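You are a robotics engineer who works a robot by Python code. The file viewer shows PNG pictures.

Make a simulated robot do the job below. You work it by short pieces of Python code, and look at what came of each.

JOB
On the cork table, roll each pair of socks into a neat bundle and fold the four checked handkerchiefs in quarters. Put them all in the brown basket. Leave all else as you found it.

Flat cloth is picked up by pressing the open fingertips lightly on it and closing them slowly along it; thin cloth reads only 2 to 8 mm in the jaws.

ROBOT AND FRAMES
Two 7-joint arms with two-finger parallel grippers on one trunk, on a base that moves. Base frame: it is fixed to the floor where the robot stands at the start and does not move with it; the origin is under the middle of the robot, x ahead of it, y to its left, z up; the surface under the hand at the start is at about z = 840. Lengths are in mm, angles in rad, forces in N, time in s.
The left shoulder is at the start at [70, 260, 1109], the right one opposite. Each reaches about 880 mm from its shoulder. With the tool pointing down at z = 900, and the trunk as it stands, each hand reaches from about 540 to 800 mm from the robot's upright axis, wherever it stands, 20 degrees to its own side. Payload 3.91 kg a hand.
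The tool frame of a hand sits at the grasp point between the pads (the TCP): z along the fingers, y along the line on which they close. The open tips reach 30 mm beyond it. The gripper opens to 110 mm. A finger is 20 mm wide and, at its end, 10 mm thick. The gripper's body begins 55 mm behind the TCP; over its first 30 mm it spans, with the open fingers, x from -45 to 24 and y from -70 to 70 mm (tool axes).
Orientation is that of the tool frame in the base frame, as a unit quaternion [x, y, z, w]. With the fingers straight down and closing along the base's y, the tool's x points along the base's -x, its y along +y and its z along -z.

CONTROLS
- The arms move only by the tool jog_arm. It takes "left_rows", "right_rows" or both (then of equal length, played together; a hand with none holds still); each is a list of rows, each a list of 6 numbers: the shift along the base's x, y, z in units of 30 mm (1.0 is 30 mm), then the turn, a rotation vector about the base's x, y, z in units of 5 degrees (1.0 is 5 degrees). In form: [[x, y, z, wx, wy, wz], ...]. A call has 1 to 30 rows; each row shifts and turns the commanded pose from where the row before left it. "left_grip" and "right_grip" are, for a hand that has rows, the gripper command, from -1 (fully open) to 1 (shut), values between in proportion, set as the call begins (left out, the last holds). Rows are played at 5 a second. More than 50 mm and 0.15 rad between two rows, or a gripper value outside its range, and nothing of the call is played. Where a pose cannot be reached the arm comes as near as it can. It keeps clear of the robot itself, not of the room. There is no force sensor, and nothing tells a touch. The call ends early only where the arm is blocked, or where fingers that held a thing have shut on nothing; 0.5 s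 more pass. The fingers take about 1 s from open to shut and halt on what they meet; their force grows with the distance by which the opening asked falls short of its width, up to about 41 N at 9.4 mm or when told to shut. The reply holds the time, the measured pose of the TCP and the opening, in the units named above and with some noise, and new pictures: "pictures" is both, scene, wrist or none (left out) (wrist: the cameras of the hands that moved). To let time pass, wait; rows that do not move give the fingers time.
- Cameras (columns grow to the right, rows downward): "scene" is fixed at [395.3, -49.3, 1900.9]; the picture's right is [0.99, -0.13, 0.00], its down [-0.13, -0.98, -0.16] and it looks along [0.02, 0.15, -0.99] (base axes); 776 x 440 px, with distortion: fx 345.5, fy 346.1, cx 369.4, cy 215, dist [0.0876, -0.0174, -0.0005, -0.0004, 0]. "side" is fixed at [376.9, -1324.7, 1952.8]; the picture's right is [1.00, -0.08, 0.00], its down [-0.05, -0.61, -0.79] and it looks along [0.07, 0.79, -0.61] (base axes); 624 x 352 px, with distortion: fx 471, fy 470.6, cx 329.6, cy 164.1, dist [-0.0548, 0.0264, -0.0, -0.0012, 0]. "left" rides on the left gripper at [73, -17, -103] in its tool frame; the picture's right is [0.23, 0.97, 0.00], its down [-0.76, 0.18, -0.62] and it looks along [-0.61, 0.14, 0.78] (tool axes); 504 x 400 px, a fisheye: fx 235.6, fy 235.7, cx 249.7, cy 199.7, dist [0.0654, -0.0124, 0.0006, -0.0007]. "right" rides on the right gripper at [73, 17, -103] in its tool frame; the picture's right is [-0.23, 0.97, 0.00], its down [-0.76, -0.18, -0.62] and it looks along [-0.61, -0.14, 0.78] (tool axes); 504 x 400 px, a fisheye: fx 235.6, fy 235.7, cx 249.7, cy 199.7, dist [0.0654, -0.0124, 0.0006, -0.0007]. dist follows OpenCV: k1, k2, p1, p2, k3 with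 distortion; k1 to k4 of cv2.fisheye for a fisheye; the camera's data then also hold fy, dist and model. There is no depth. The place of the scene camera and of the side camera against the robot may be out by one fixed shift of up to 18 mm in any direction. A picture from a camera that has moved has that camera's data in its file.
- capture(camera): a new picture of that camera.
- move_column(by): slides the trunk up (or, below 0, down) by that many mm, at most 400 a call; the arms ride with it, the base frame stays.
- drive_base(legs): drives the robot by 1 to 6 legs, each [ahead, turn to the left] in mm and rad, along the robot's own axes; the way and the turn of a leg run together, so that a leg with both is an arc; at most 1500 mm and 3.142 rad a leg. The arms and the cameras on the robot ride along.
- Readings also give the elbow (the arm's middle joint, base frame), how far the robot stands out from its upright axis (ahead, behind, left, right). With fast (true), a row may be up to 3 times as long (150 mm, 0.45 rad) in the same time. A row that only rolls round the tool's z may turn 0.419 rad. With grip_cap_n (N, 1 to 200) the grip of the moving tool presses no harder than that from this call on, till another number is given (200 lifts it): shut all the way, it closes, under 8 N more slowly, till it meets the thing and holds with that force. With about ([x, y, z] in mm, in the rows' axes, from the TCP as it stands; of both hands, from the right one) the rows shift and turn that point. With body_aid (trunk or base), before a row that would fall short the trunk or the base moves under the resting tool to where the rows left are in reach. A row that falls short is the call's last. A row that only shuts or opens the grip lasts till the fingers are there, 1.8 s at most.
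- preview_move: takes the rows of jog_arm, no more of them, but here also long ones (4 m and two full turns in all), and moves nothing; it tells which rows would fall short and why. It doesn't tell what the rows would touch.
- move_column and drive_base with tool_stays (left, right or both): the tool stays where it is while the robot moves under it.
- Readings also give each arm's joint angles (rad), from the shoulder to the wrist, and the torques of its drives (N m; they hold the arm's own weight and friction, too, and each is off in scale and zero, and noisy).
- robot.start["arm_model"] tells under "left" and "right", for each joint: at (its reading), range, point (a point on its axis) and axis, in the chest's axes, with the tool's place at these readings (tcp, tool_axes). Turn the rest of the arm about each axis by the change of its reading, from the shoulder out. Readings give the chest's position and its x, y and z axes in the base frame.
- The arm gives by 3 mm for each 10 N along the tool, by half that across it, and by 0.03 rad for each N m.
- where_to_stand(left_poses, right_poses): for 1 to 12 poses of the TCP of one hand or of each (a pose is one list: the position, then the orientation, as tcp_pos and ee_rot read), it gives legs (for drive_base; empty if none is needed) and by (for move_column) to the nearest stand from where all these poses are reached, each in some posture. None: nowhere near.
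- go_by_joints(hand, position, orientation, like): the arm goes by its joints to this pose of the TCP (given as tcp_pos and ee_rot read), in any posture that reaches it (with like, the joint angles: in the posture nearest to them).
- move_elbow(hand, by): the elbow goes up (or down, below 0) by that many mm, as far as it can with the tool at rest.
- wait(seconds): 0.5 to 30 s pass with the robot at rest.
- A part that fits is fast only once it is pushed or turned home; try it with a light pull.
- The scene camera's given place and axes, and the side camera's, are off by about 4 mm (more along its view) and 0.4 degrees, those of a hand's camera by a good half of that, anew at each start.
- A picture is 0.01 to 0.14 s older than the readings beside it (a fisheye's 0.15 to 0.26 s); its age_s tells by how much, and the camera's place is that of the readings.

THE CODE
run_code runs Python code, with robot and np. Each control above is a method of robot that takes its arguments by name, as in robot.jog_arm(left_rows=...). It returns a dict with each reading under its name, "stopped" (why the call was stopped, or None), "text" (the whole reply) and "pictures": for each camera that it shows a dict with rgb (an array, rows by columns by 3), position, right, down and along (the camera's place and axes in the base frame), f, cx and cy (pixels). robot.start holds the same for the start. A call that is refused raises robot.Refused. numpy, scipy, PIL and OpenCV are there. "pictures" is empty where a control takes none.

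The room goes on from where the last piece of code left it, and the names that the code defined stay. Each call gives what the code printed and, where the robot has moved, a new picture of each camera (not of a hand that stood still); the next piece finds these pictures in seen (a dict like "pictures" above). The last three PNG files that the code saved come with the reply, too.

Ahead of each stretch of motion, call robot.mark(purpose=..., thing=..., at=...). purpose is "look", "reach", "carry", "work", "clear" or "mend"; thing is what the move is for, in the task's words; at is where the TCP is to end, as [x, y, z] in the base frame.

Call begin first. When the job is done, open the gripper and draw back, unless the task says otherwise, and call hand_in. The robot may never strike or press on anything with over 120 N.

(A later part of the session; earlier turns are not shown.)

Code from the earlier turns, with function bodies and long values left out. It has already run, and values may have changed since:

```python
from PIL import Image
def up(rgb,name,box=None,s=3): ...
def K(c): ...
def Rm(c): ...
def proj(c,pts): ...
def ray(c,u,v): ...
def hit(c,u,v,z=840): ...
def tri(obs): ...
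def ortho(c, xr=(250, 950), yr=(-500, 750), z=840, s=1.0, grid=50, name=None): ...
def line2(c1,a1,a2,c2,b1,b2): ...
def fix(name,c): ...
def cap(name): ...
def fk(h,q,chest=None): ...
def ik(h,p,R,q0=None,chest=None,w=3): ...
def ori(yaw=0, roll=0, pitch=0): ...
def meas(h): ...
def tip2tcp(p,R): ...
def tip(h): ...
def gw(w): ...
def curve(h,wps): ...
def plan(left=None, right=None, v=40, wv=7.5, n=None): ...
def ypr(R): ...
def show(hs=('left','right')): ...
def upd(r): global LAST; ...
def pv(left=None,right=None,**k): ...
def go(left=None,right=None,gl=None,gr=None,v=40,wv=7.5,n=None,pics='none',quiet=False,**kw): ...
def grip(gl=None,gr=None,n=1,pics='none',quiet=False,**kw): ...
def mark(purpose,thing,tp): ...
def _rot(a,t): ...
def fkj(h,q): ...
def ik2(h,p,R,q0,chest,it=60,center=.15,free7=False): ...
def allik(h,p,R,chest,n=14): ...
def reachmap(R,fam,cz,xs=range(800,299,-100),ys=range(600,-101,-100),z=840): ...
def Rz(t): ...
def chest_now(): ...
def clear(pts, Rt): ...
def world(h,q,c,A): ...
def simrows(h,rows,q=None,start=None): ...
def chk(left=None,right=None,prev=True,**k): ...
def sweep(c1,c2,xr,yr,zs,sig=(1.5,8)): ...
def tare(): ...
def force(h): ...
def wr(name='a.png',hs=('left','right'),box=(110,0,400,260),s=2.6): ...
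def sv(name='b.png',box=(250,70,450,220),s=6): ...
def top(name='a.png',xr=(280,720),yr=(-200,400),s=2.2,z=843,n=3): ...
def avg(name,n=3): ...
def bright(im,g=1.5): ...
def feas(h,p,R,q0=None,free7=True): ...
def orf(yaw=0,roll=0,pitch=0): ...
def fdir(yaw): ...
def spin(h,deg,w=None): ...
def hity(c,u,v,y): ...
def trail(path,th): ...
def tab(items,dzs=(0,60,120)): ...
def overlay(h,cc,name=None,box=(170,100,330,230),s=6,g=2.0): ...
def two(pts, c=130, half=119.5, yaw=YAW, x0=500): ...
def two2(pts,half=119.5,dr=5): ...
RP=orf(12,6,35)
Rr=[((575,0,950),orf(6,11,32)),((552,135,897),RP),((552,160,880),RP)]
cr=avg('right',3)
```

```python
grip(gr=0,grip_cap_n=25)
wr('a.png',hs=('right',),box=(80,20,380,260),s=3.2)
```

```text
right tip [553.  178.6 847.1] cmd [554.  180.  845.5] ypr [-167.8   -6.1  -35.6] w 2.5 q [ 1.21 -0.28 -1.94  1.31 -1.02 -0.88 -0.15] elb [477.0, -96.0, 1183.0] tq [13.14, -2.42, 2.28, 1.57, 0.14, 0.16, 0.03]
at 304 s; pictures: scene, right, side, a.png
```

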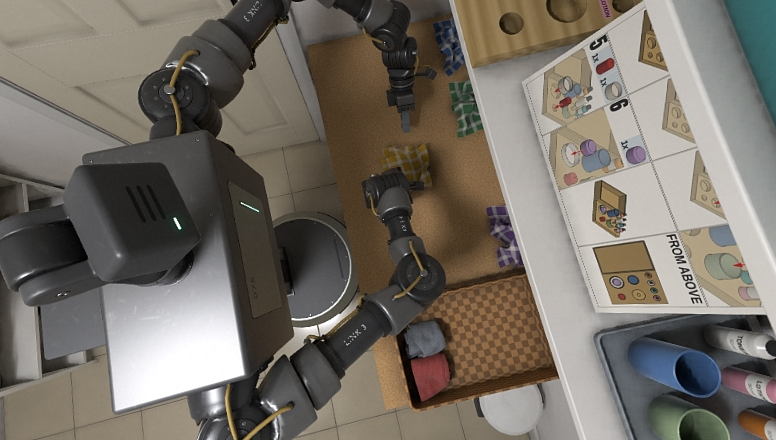

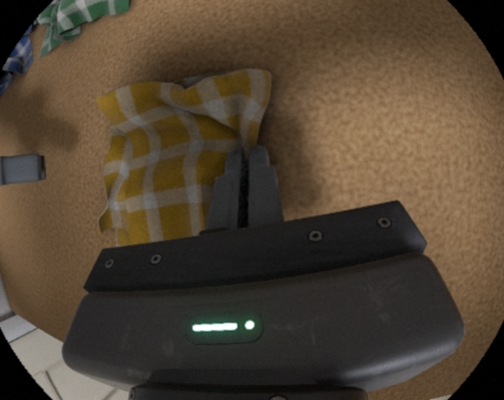

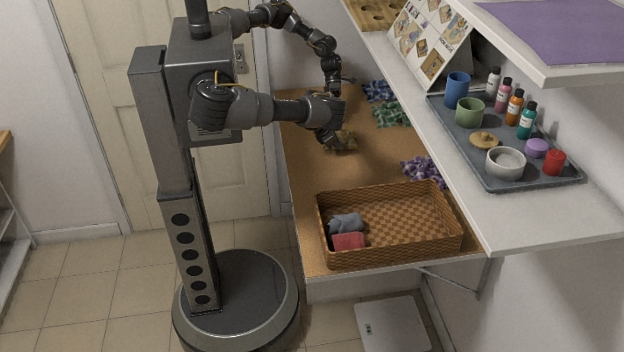

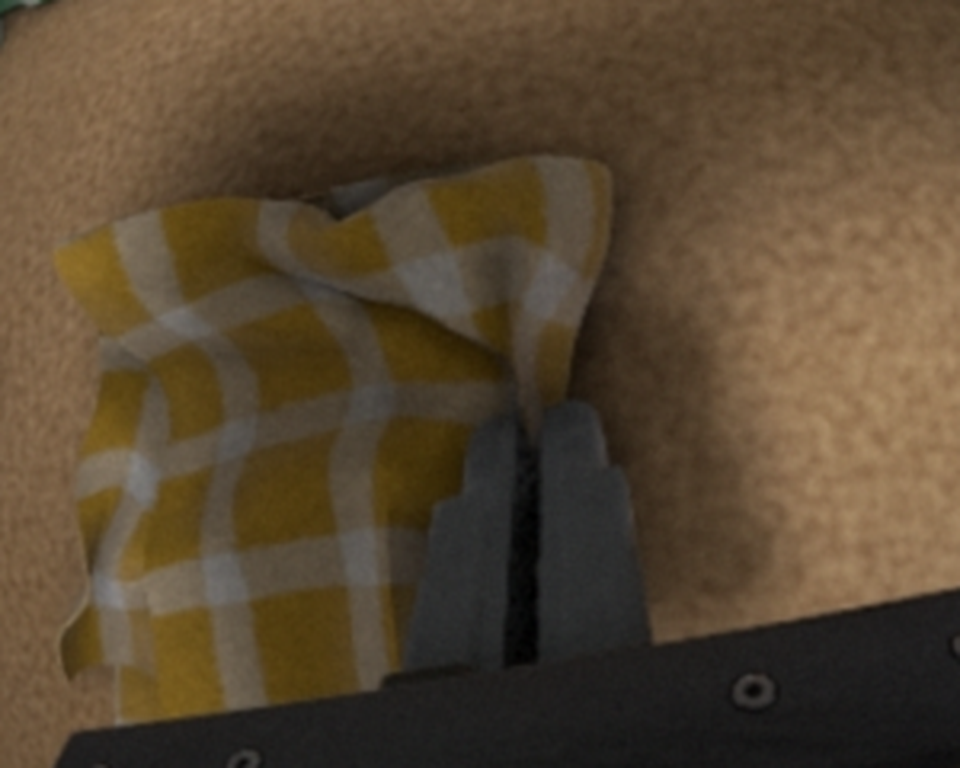

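```python
Rr=[((556,186,880),orf(12,7,35)),((570,190,950),orf(12,8,35)),((590,140,1020),orf(10,8,36)),((615,-40,1065),orf(7,6,38)),((630,-165,1065),orf(5,4,38)),((680,-195,1010),orf(5,2,37))]
if chk(right=Rr,v=32):
    mark('carry','yellow handkerchief',(700,-325,853))
    go(right=Rr,v=32)
    sv('a.png',(330,130,470,260),6);wr('b.png',hs=('right',),box=(0,0,504,300),s=2.4)
```

```text
sim right 20 rows err 0 margin 0.01 shelf 28 wall 449 q [ 1.7   0.67 -2.01  2.04 -1.   -0.69 -0.29] elb [ 498. -440. 1347.]
right tip [ 678.9 -195.2 1009.7] cmd [ 680. -195. 1010.] ypr [-174.7   -1.7  -37.2] w 2.5 q [ 1.72  0.66 -2.05  2.05 -0.97 -0.69 -0.29] elb [499.0, -439.0, 1352.0] tq [16.94, 0.34, 3.22, -0.13, -0.06, -0.31, 0.05]
at 310 s; pictures: scene, right, side, a.png, b.png
```

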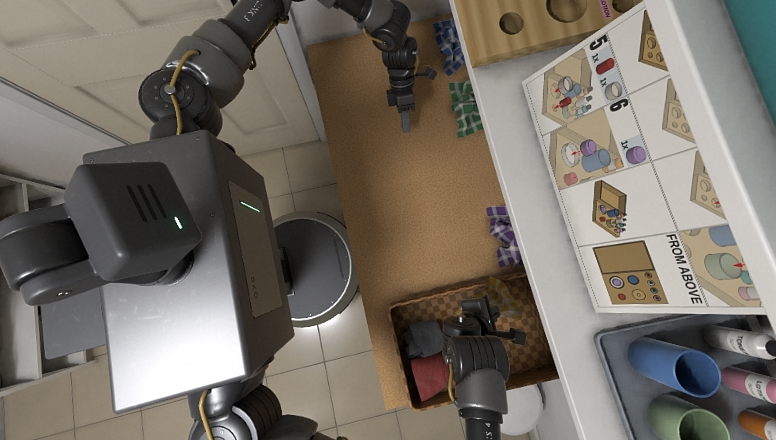

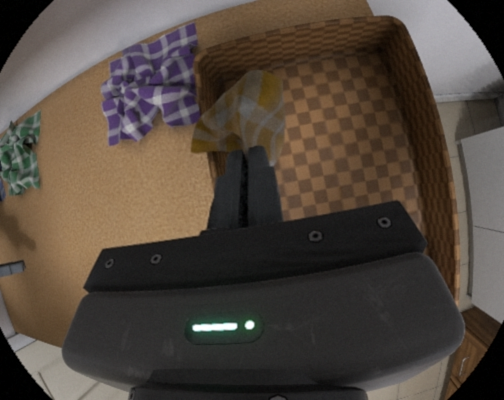

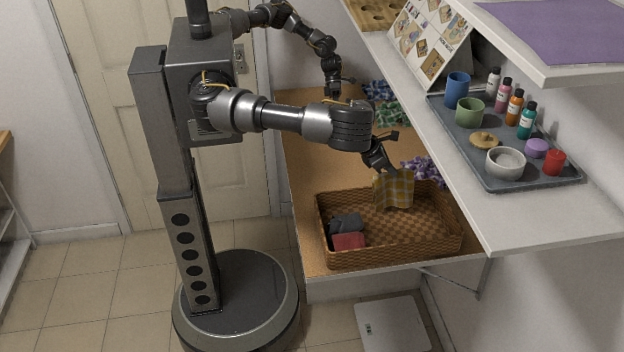

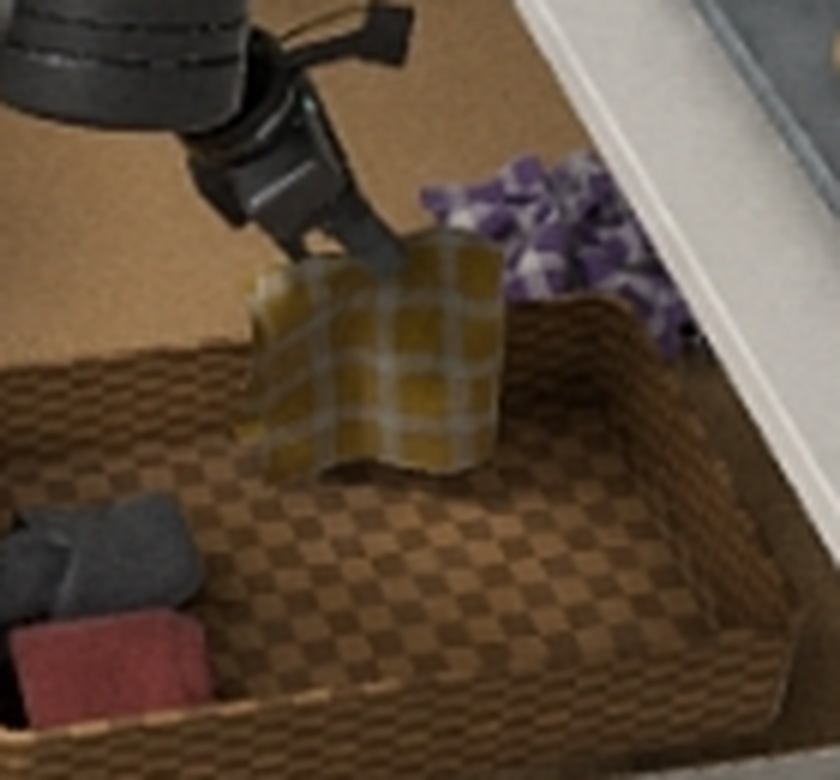

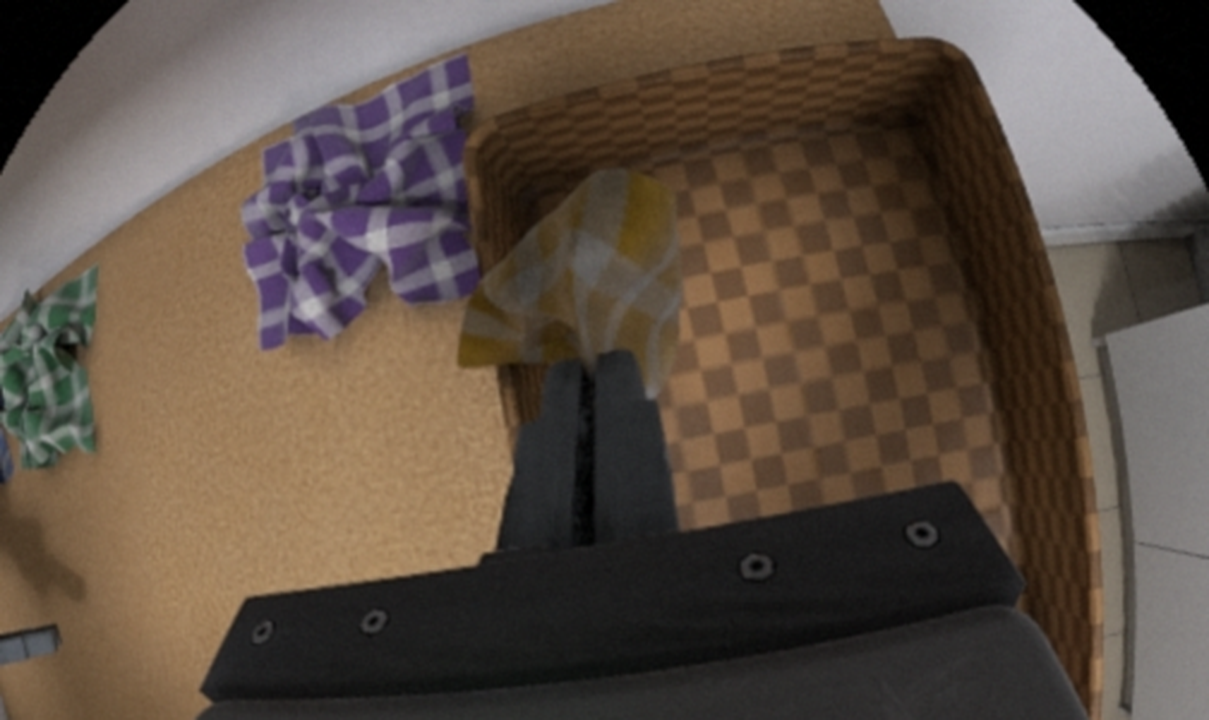

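```python
cr=avg('right',4);cs=avg('side',4);ct=avg('scene',4)
up(bright(cr['rgb'],1.6),'a.png',(180,55,320,200),6)
up(bright(cs['rgb'],1.6),'b.png',(360,155,430,225),12)
up(bright(ct['rgb'],1.8),'c.png',(440,255,540,335),10)
print(tri([(cs,412.5,206.7),(cr,273,166)]))
for y in(-160,-180,-200,-220): print(hity(cs,374.2,209.7,y).round(),hity(cs,412.5,206.7,y).round(),hity(cs,390,206.5,y).round())
```

```text
(array([ 719.5, -209.1,  873.9]), [30.5, 30.5])
[ 632. -160.  820.] [ 768. -160.  823.] [ 687. -160.  830.]
[ 627. -180.  839.] [ 761. -180.  842.] [ 682. -180.  849.]
[ 623. -200.  858.] [ 754. -200.  861.] [ 676. -200.  868.]
[ 619. -220.  877.] [ 748. -220.  880.] [ 671. -220.  887.]
at 311 s; pictures: a.png, b.png, c.png
```

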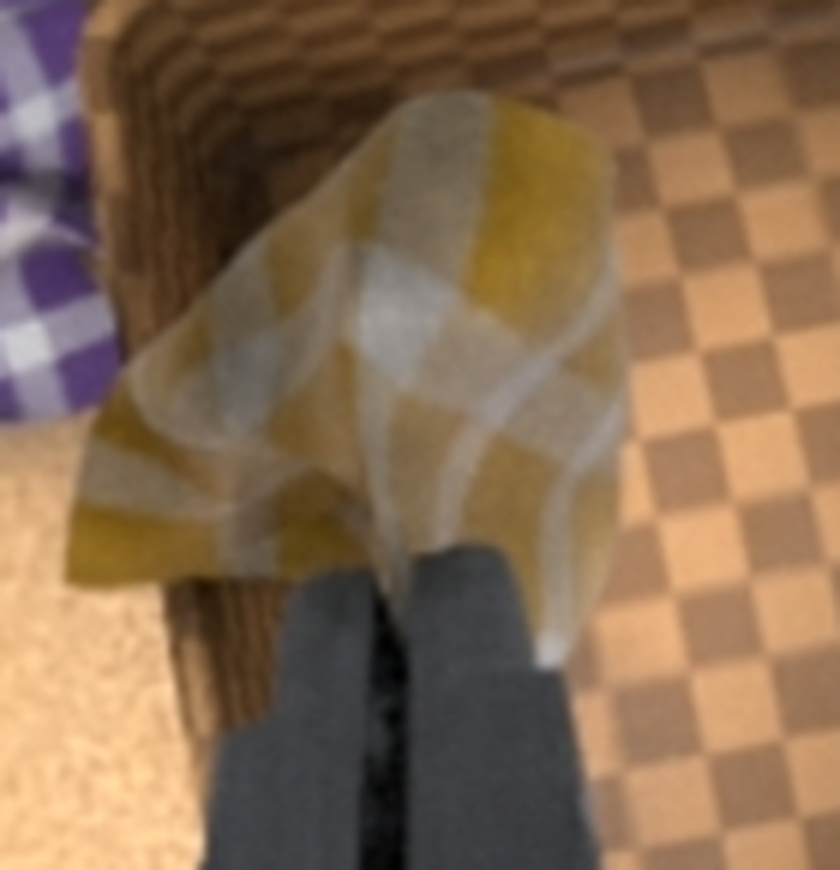

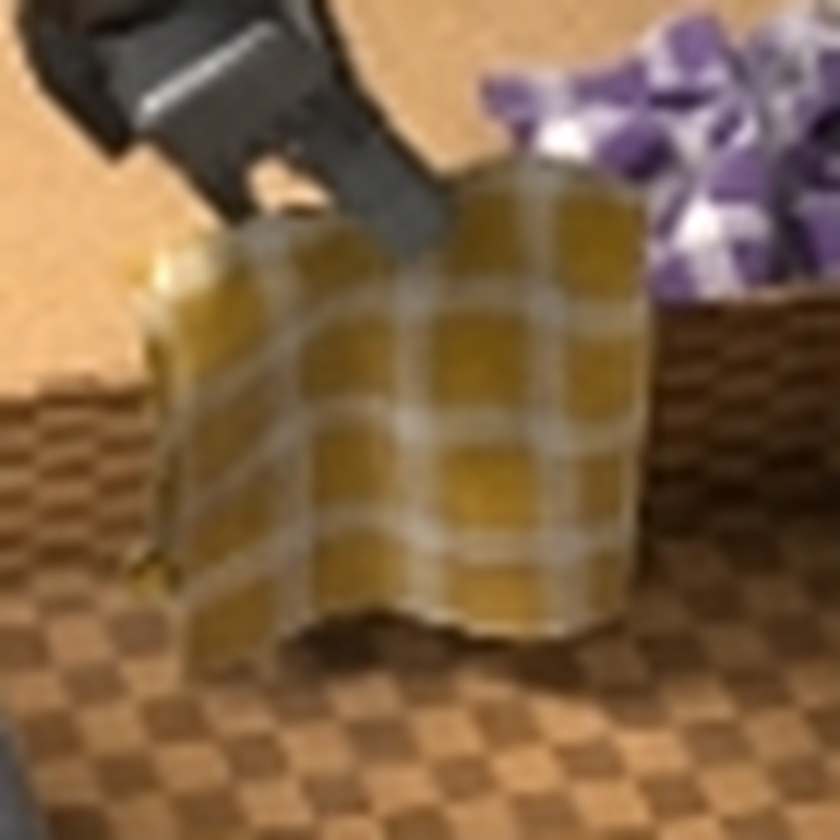

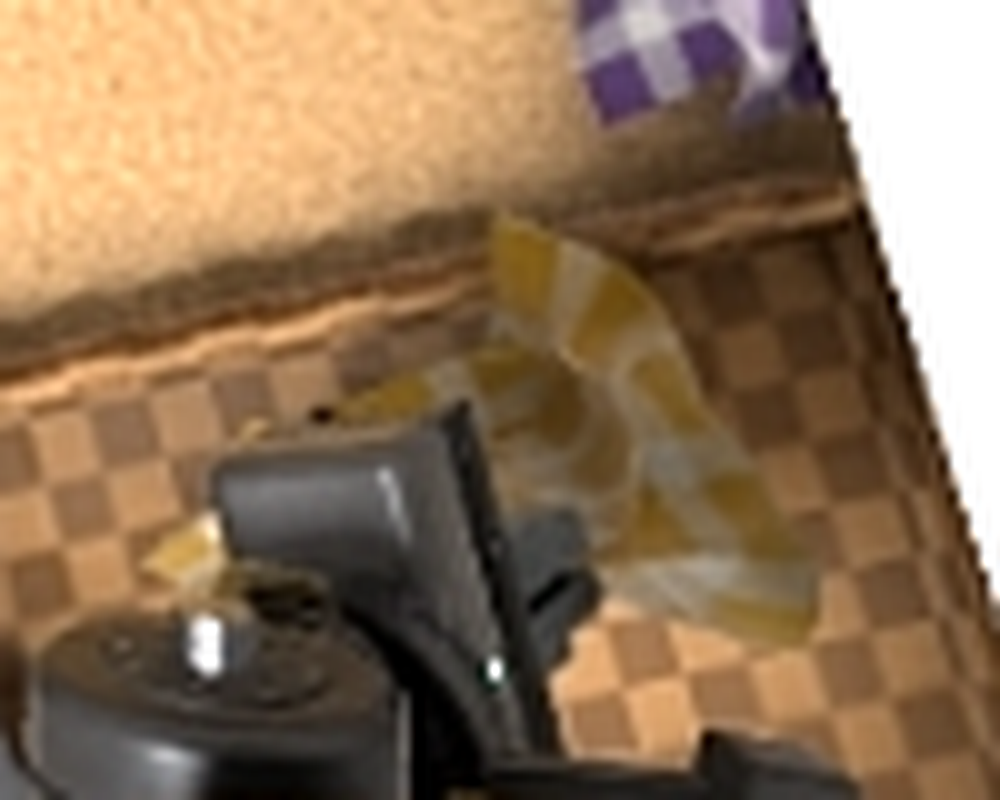

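```python
Rr=[((688,-180,992),orf(5,2,37)),((692,-182,978),orf(5,2,37)),((696,-226,962),orf(5,2,37)),((701,-280,915),orf(5,2,36)),((705,-322,872),orf(5,0,35))]
if chk(right=Rr,v=22):
    go(right=Rr,v=22)
    sv('a.png',(360,165,450,255),9);wr('b.png',hs=('right',),box=(0,0,504,300),s=2.4)
```

```text
sim right 11 rows err 0 margin 0.48 shelf 52 wall 815 q [ 1.39  0.89 -2.08  1.71 -0.43 -0.59 -0.98] elb [ 444. -512. 1260.]
right tip [ 704.4 -322.4  871.2] cmd [ 705. -322.  872.] ypr [-174.8    0.2  -35.4] w 2.5 q [ 1.43  0.88 -2.15  1.71 -0.39 -0.6  -0.96] elb [447.0, -509.0, 1266.0] tq [15.54, 1.87, 3.04, 0.78, 0.45, -0.24, 0.13]
at 313 s; pictures: scene, right, side, a.png, b.png
```

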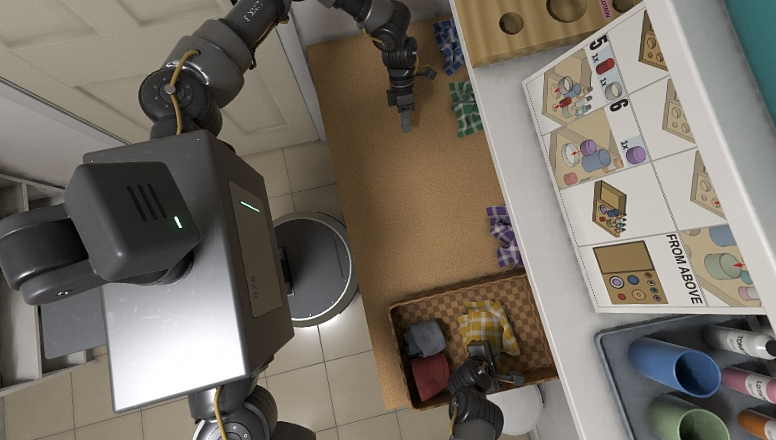

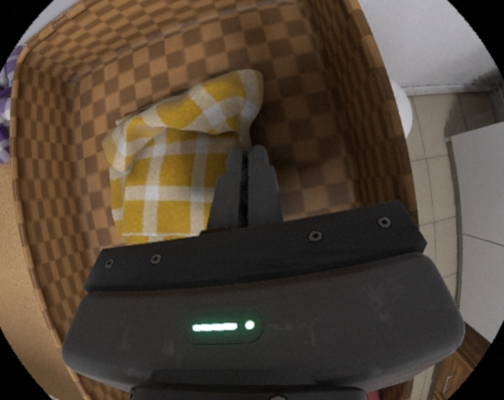

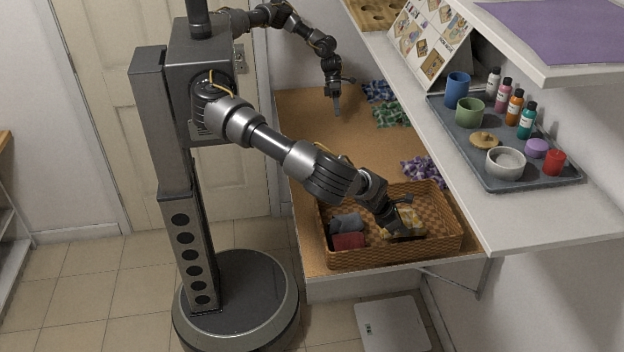

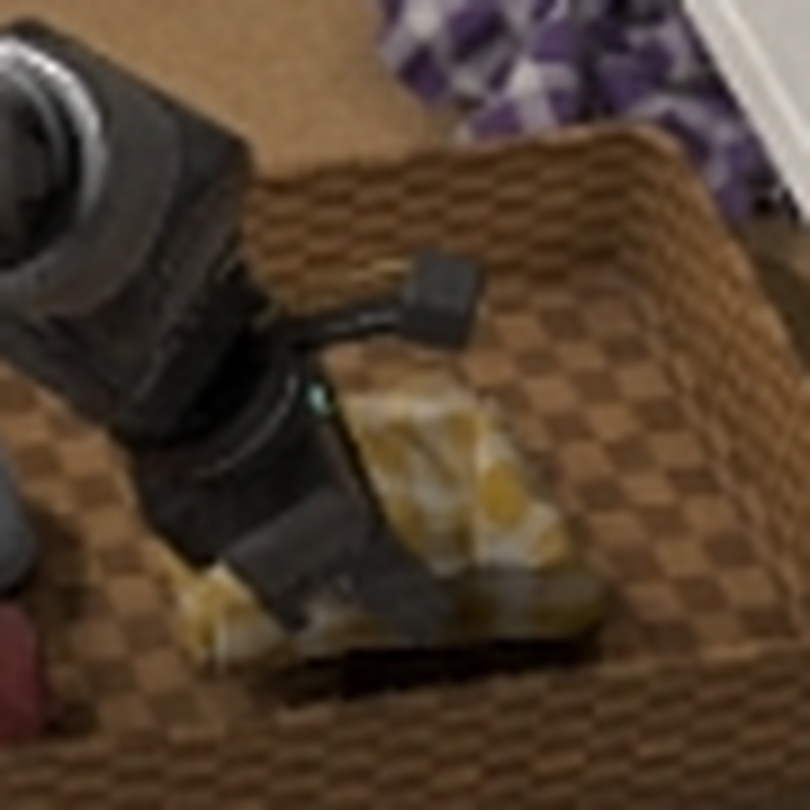

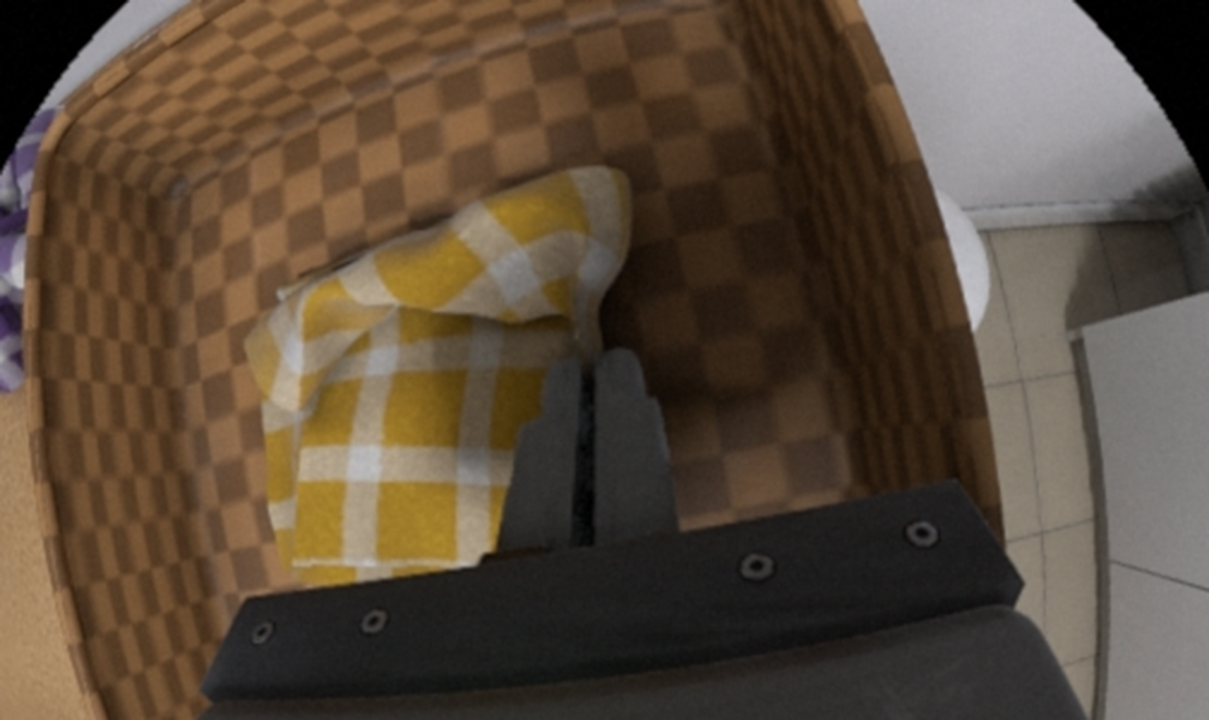

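```python
RB=orf(5,0,35)
go(right=[((706,-325,860),RB)],v=15,quiet=True)
mark('clear','yellow handkerchief',(660,-310,960))
grip(gr=34,quiet=True)
Rr=[((700,-328,895),RB),((665,-300,965),orf(5,3,35))]
if chk(right=Rr,v=30):
    go(right=Rr,v=30)
    sv('a.png',(360,165,450,255),9);cr=avg('right',3);ortho(cr,(580,840),(-420,-140),850,3.4,grid=20,name='b.png')
```

```text
sim right 5 rows err 0 margin 0.44 shelf 92 wall 880 q [ 1.6   0.99 -2.04  2.02 -0.71 -0.64 -0.73] elb [ 426. -537. 1312.]
right tip [ 665.  -300.5  964.7] cmd [ 665. -300.  965.] ypr [-174.8   -2.8  -35.1] w 33.5 q [ 1.61  0.99 -2.06  2.02 -0.7  -0.64 -0.74] elb [426.0, -537.0, 1314.0] tq [13.55, 0.2, 3.44, 0.54, 0.38, -0.11, 0.01]
at 317 s; pictures: scene, right, side, a.png, b.png
```

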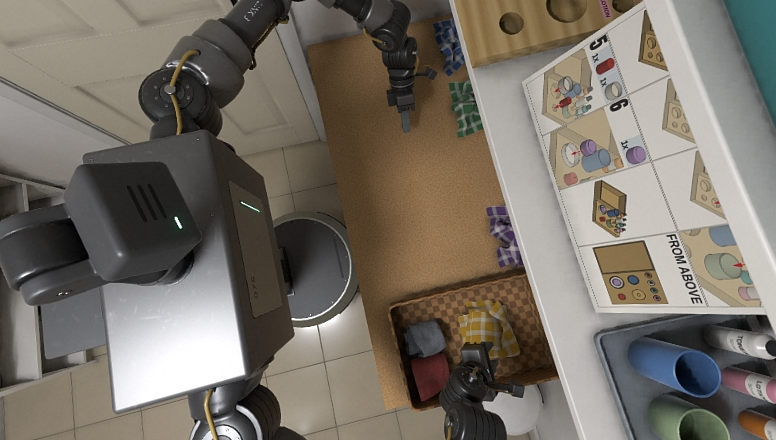

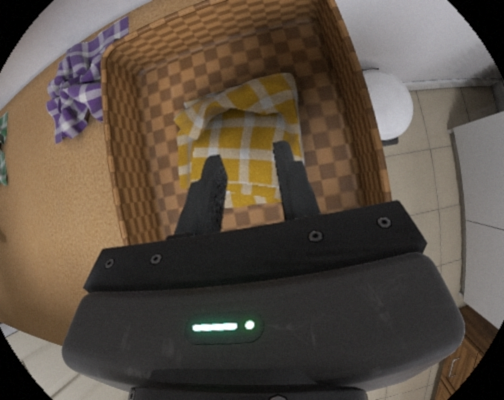

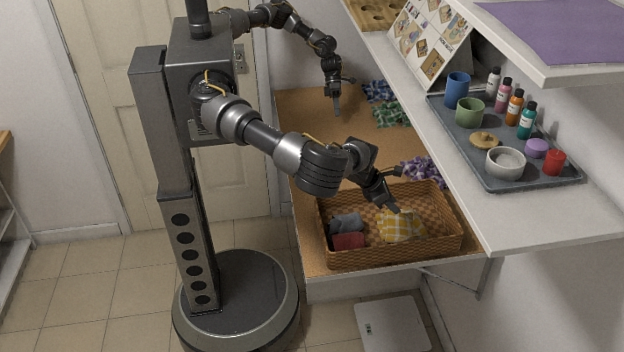

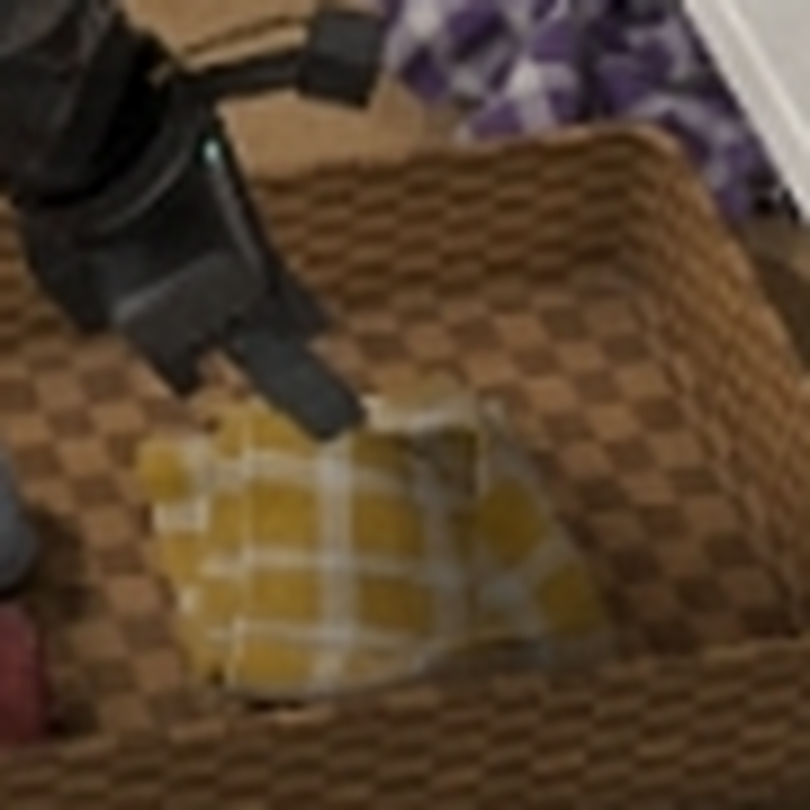

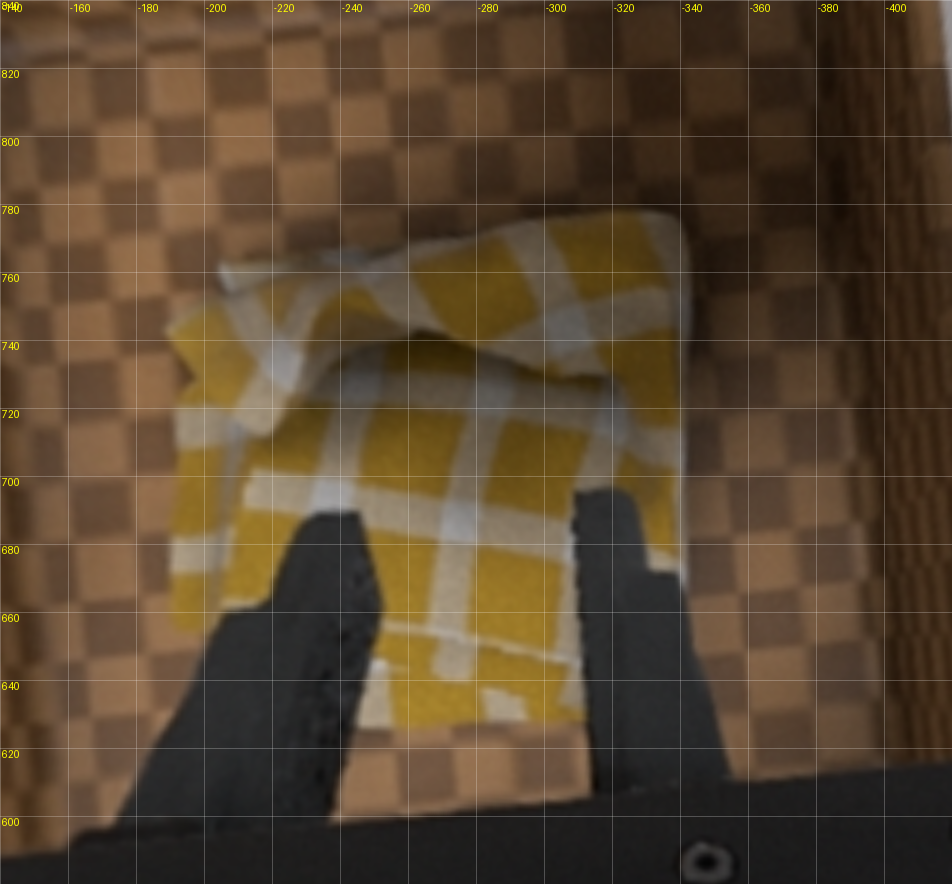

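```python
ct=avg('scene',6);cr=avg('right',5);cs=avg('side',6)
a=ortho(ct,(590,810),(-380,-160),850,3.6,grid=20);b=ortho(cr,(590,810),(-380,-160),850,3.6,grid=20)
Image.fromarray(bright(np.hstack([a,b]),1.3)).save('a.png')
up(bright(cs['rgb'],1.3),'b.png',(370,198,435,250),16)
print(cr['position'])
```

```text
[ 650.7 -326.4 1115.3]
at 317 s; pictures: a.png, b.png
```

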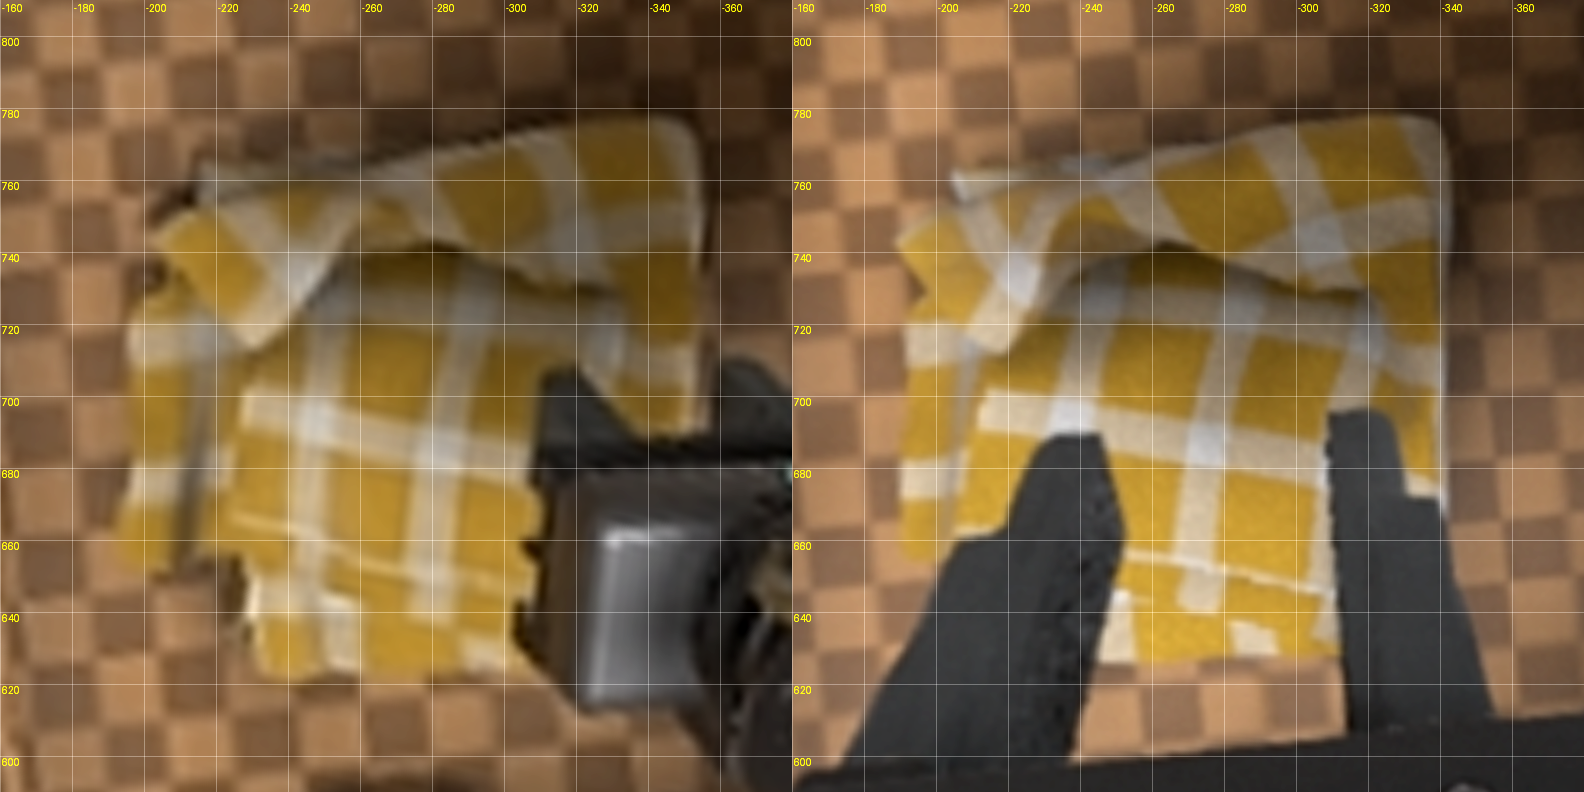

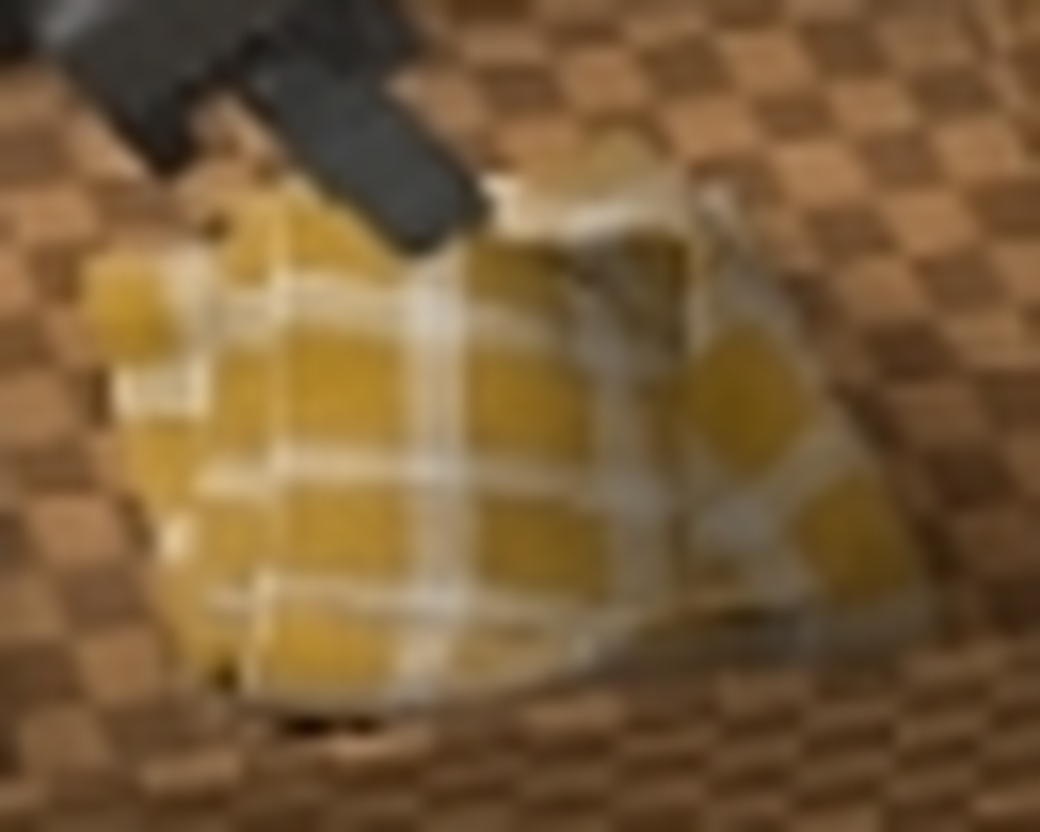

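```python
RM=orf(-6,0,28)
Rr=[((690,-256,905),RM)]
if chk(right=Rr,v=25):
    mark('mend','yellow handkerchief',(670,-252,853))
    go(right=Rr,gr=44,v=25)
    cr=avg('right',5);b=ortho(cr,(590,810),(-380,-160),850,4,grid=20);Image.fromarray(bright(b,1.3)).save('a.png');up(bright(cr['rgb'],1.3),'b.png',(100,40,400,260),4)
```

```text
sim right 5 rows err 0 margin 0.51 shelf 55 wall 879 q [ 1.51  0.68 -2.03  1.76 -0.92 -0.6  -0.37] elb [ 496. -444. 1286.]
right tip [ 689.4 -256.3  904.6] cmd [ 690. -256.  905.] ypr [ 1.743e+02  1.000e-01 -2.840e+01] w 44.5 q [ 1.52  0.67 -2.06  1.77 -0.89 -0.61 -0.36] elb [497.0, -443.0, 1290.0] tq [16.72, 1.72, 3.38, 0.1, 0.09, -0.24, 0.05]
at 318 s; pictures: scene, right, side, a.png, b.png
```

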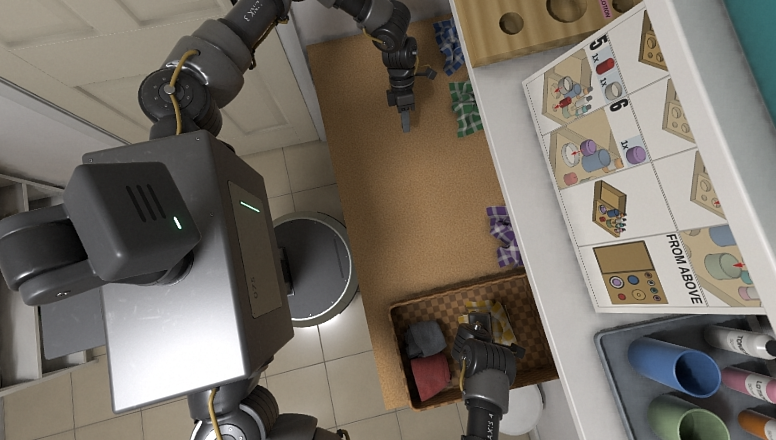

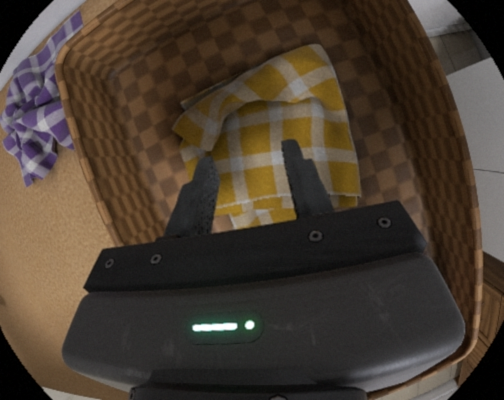

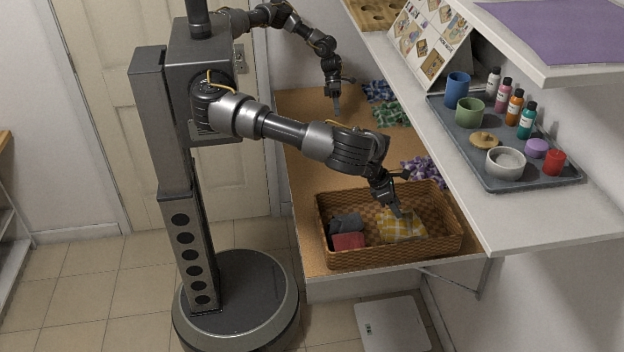

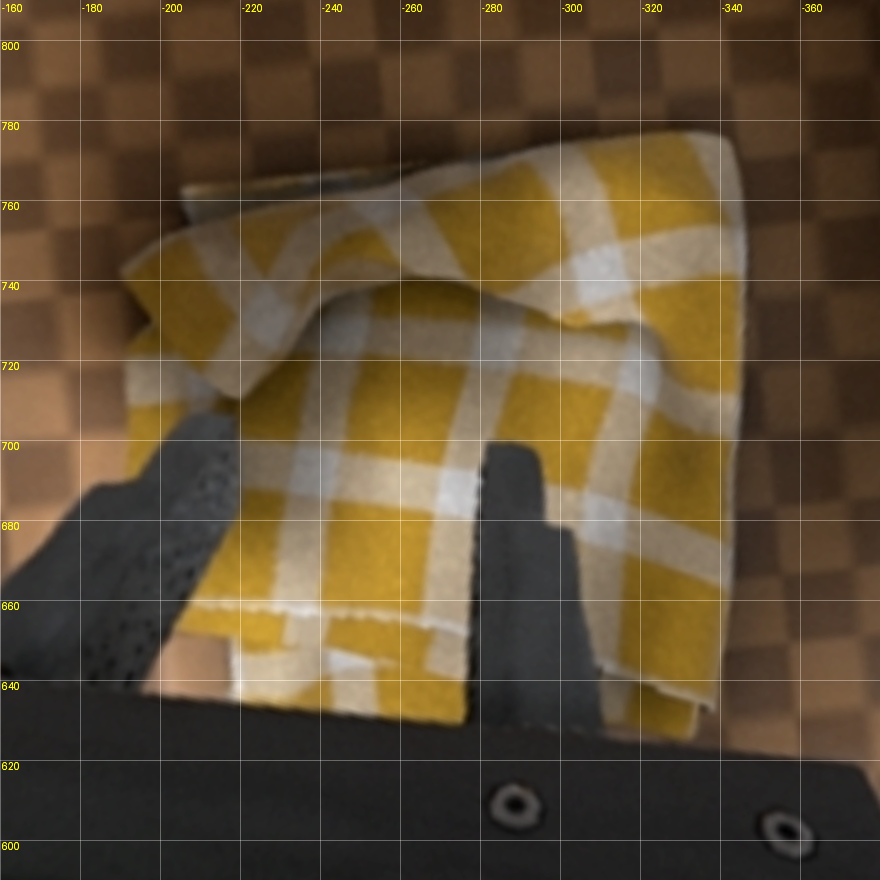

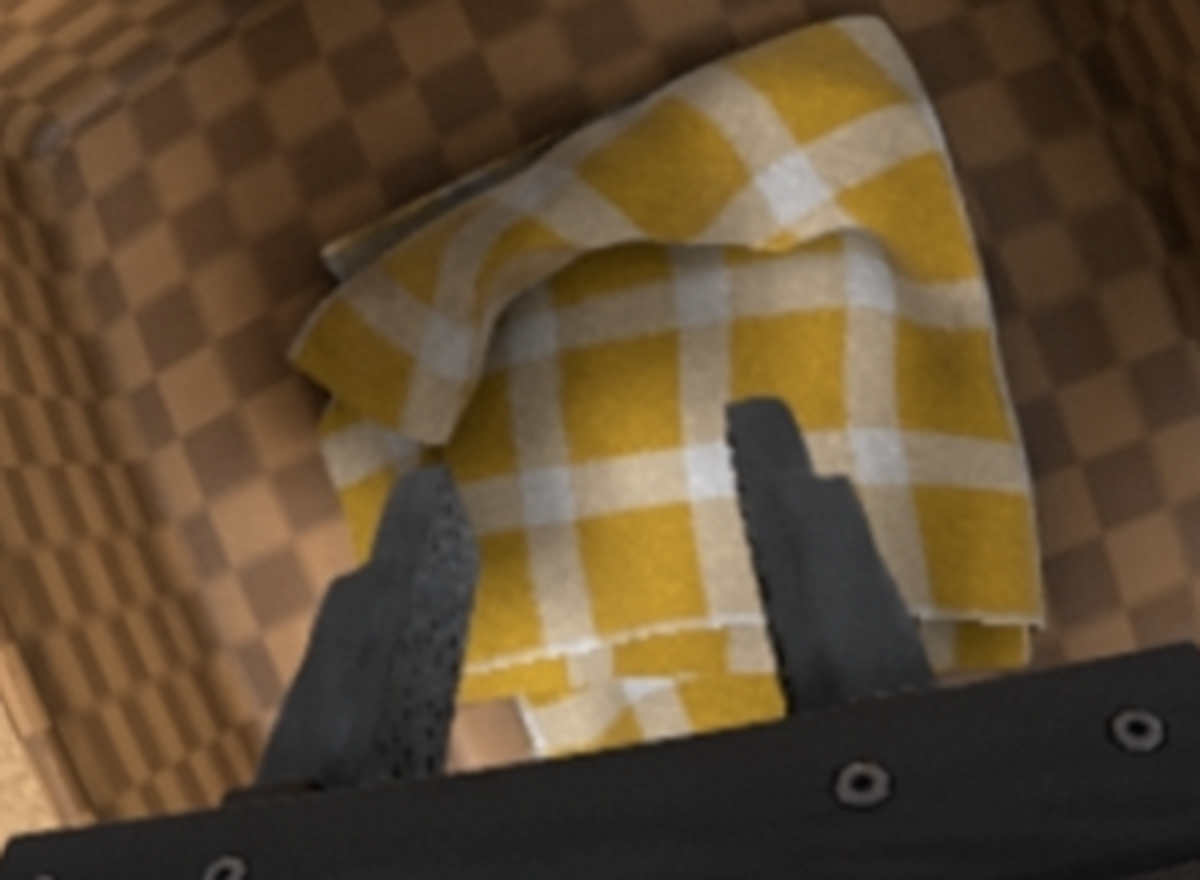

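```python
go(right=[((688,-256,866),RM),((687,-256,850),RM)],v=15)
wr('a.png',hs=('right',),box=(60,0,420,260),s=3)
```

```text
right tip [ 686.8 -255.   853.3] cmd [ 687. -256.  850.] ypr [174.4  -0.4 -28.5] w 43.7 q [ 1.42  0.65 -2.11  1.67 -0.74 -0.63 -0.45] elb [497.0, -434.0, 1258.0] tq [12.65, 1.75, 0.82, 0.15, -0.52, 0.35, -0.17]
at 320 s; pictures: scene, right, side, a.png
```

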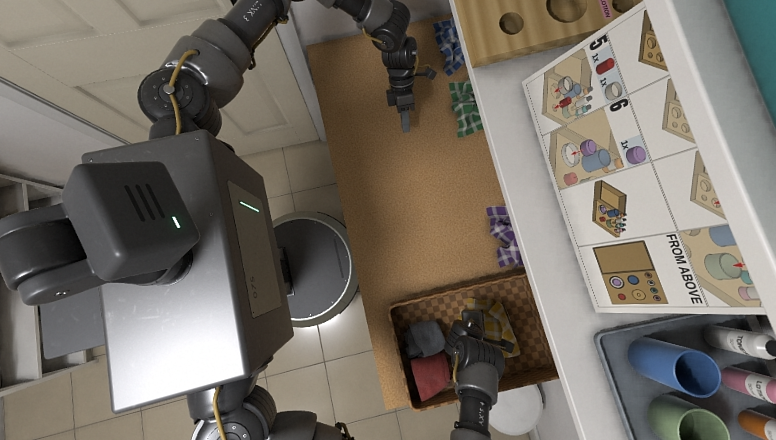

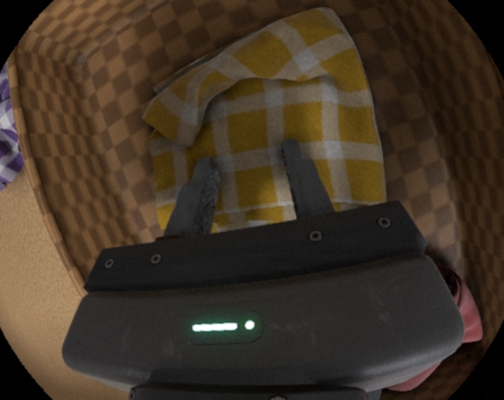

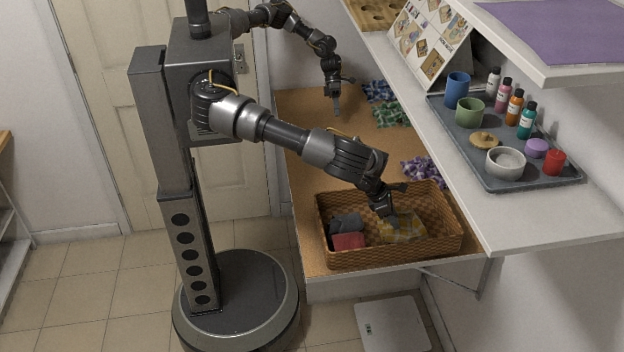

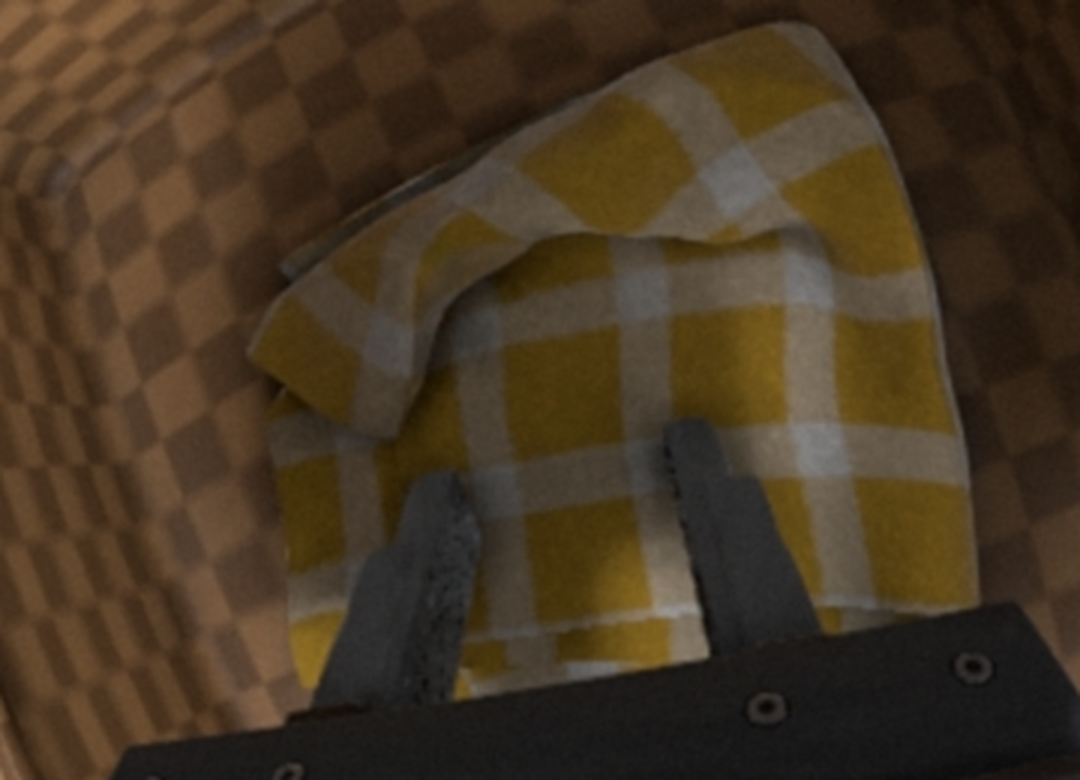

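```python
Rr=[((684,-256,852.3),orf(-5,0,27)),((661,-260,851.8),orf(4,0,23))]
if chk(right=Rr,v=8):
    go(right=Rr,v=8)
    wr('a.png',hs=('right',),box=(60,0,420,260),s=3);sv('b.png',(360,165,450,255),9)
```

```text
sim right 5 rows err 0 margin 0.47 shelf 93 wall 879 q [ 1.43  0.71 -2.09  1.72 -0.73 -0.52 -0.64] elb [ 484. -456. 1262.]
right tip [ 660.9 -259.5  852.8] cmd [ 661.  -260.   851.8] ypr [-175.9   -0.2  -23.6] w 43.7 q [ 1.45  0.71 -2.13  1.74 -0.7  -0.53 -0.64] elb [486.0, -456.0, 1267.0] tq [13.95, 2.11, 1.66, 0.39, -0.3, 0.22, -0.2]
at 321 s; pictures: scene, right, side, a.png, b.png
```

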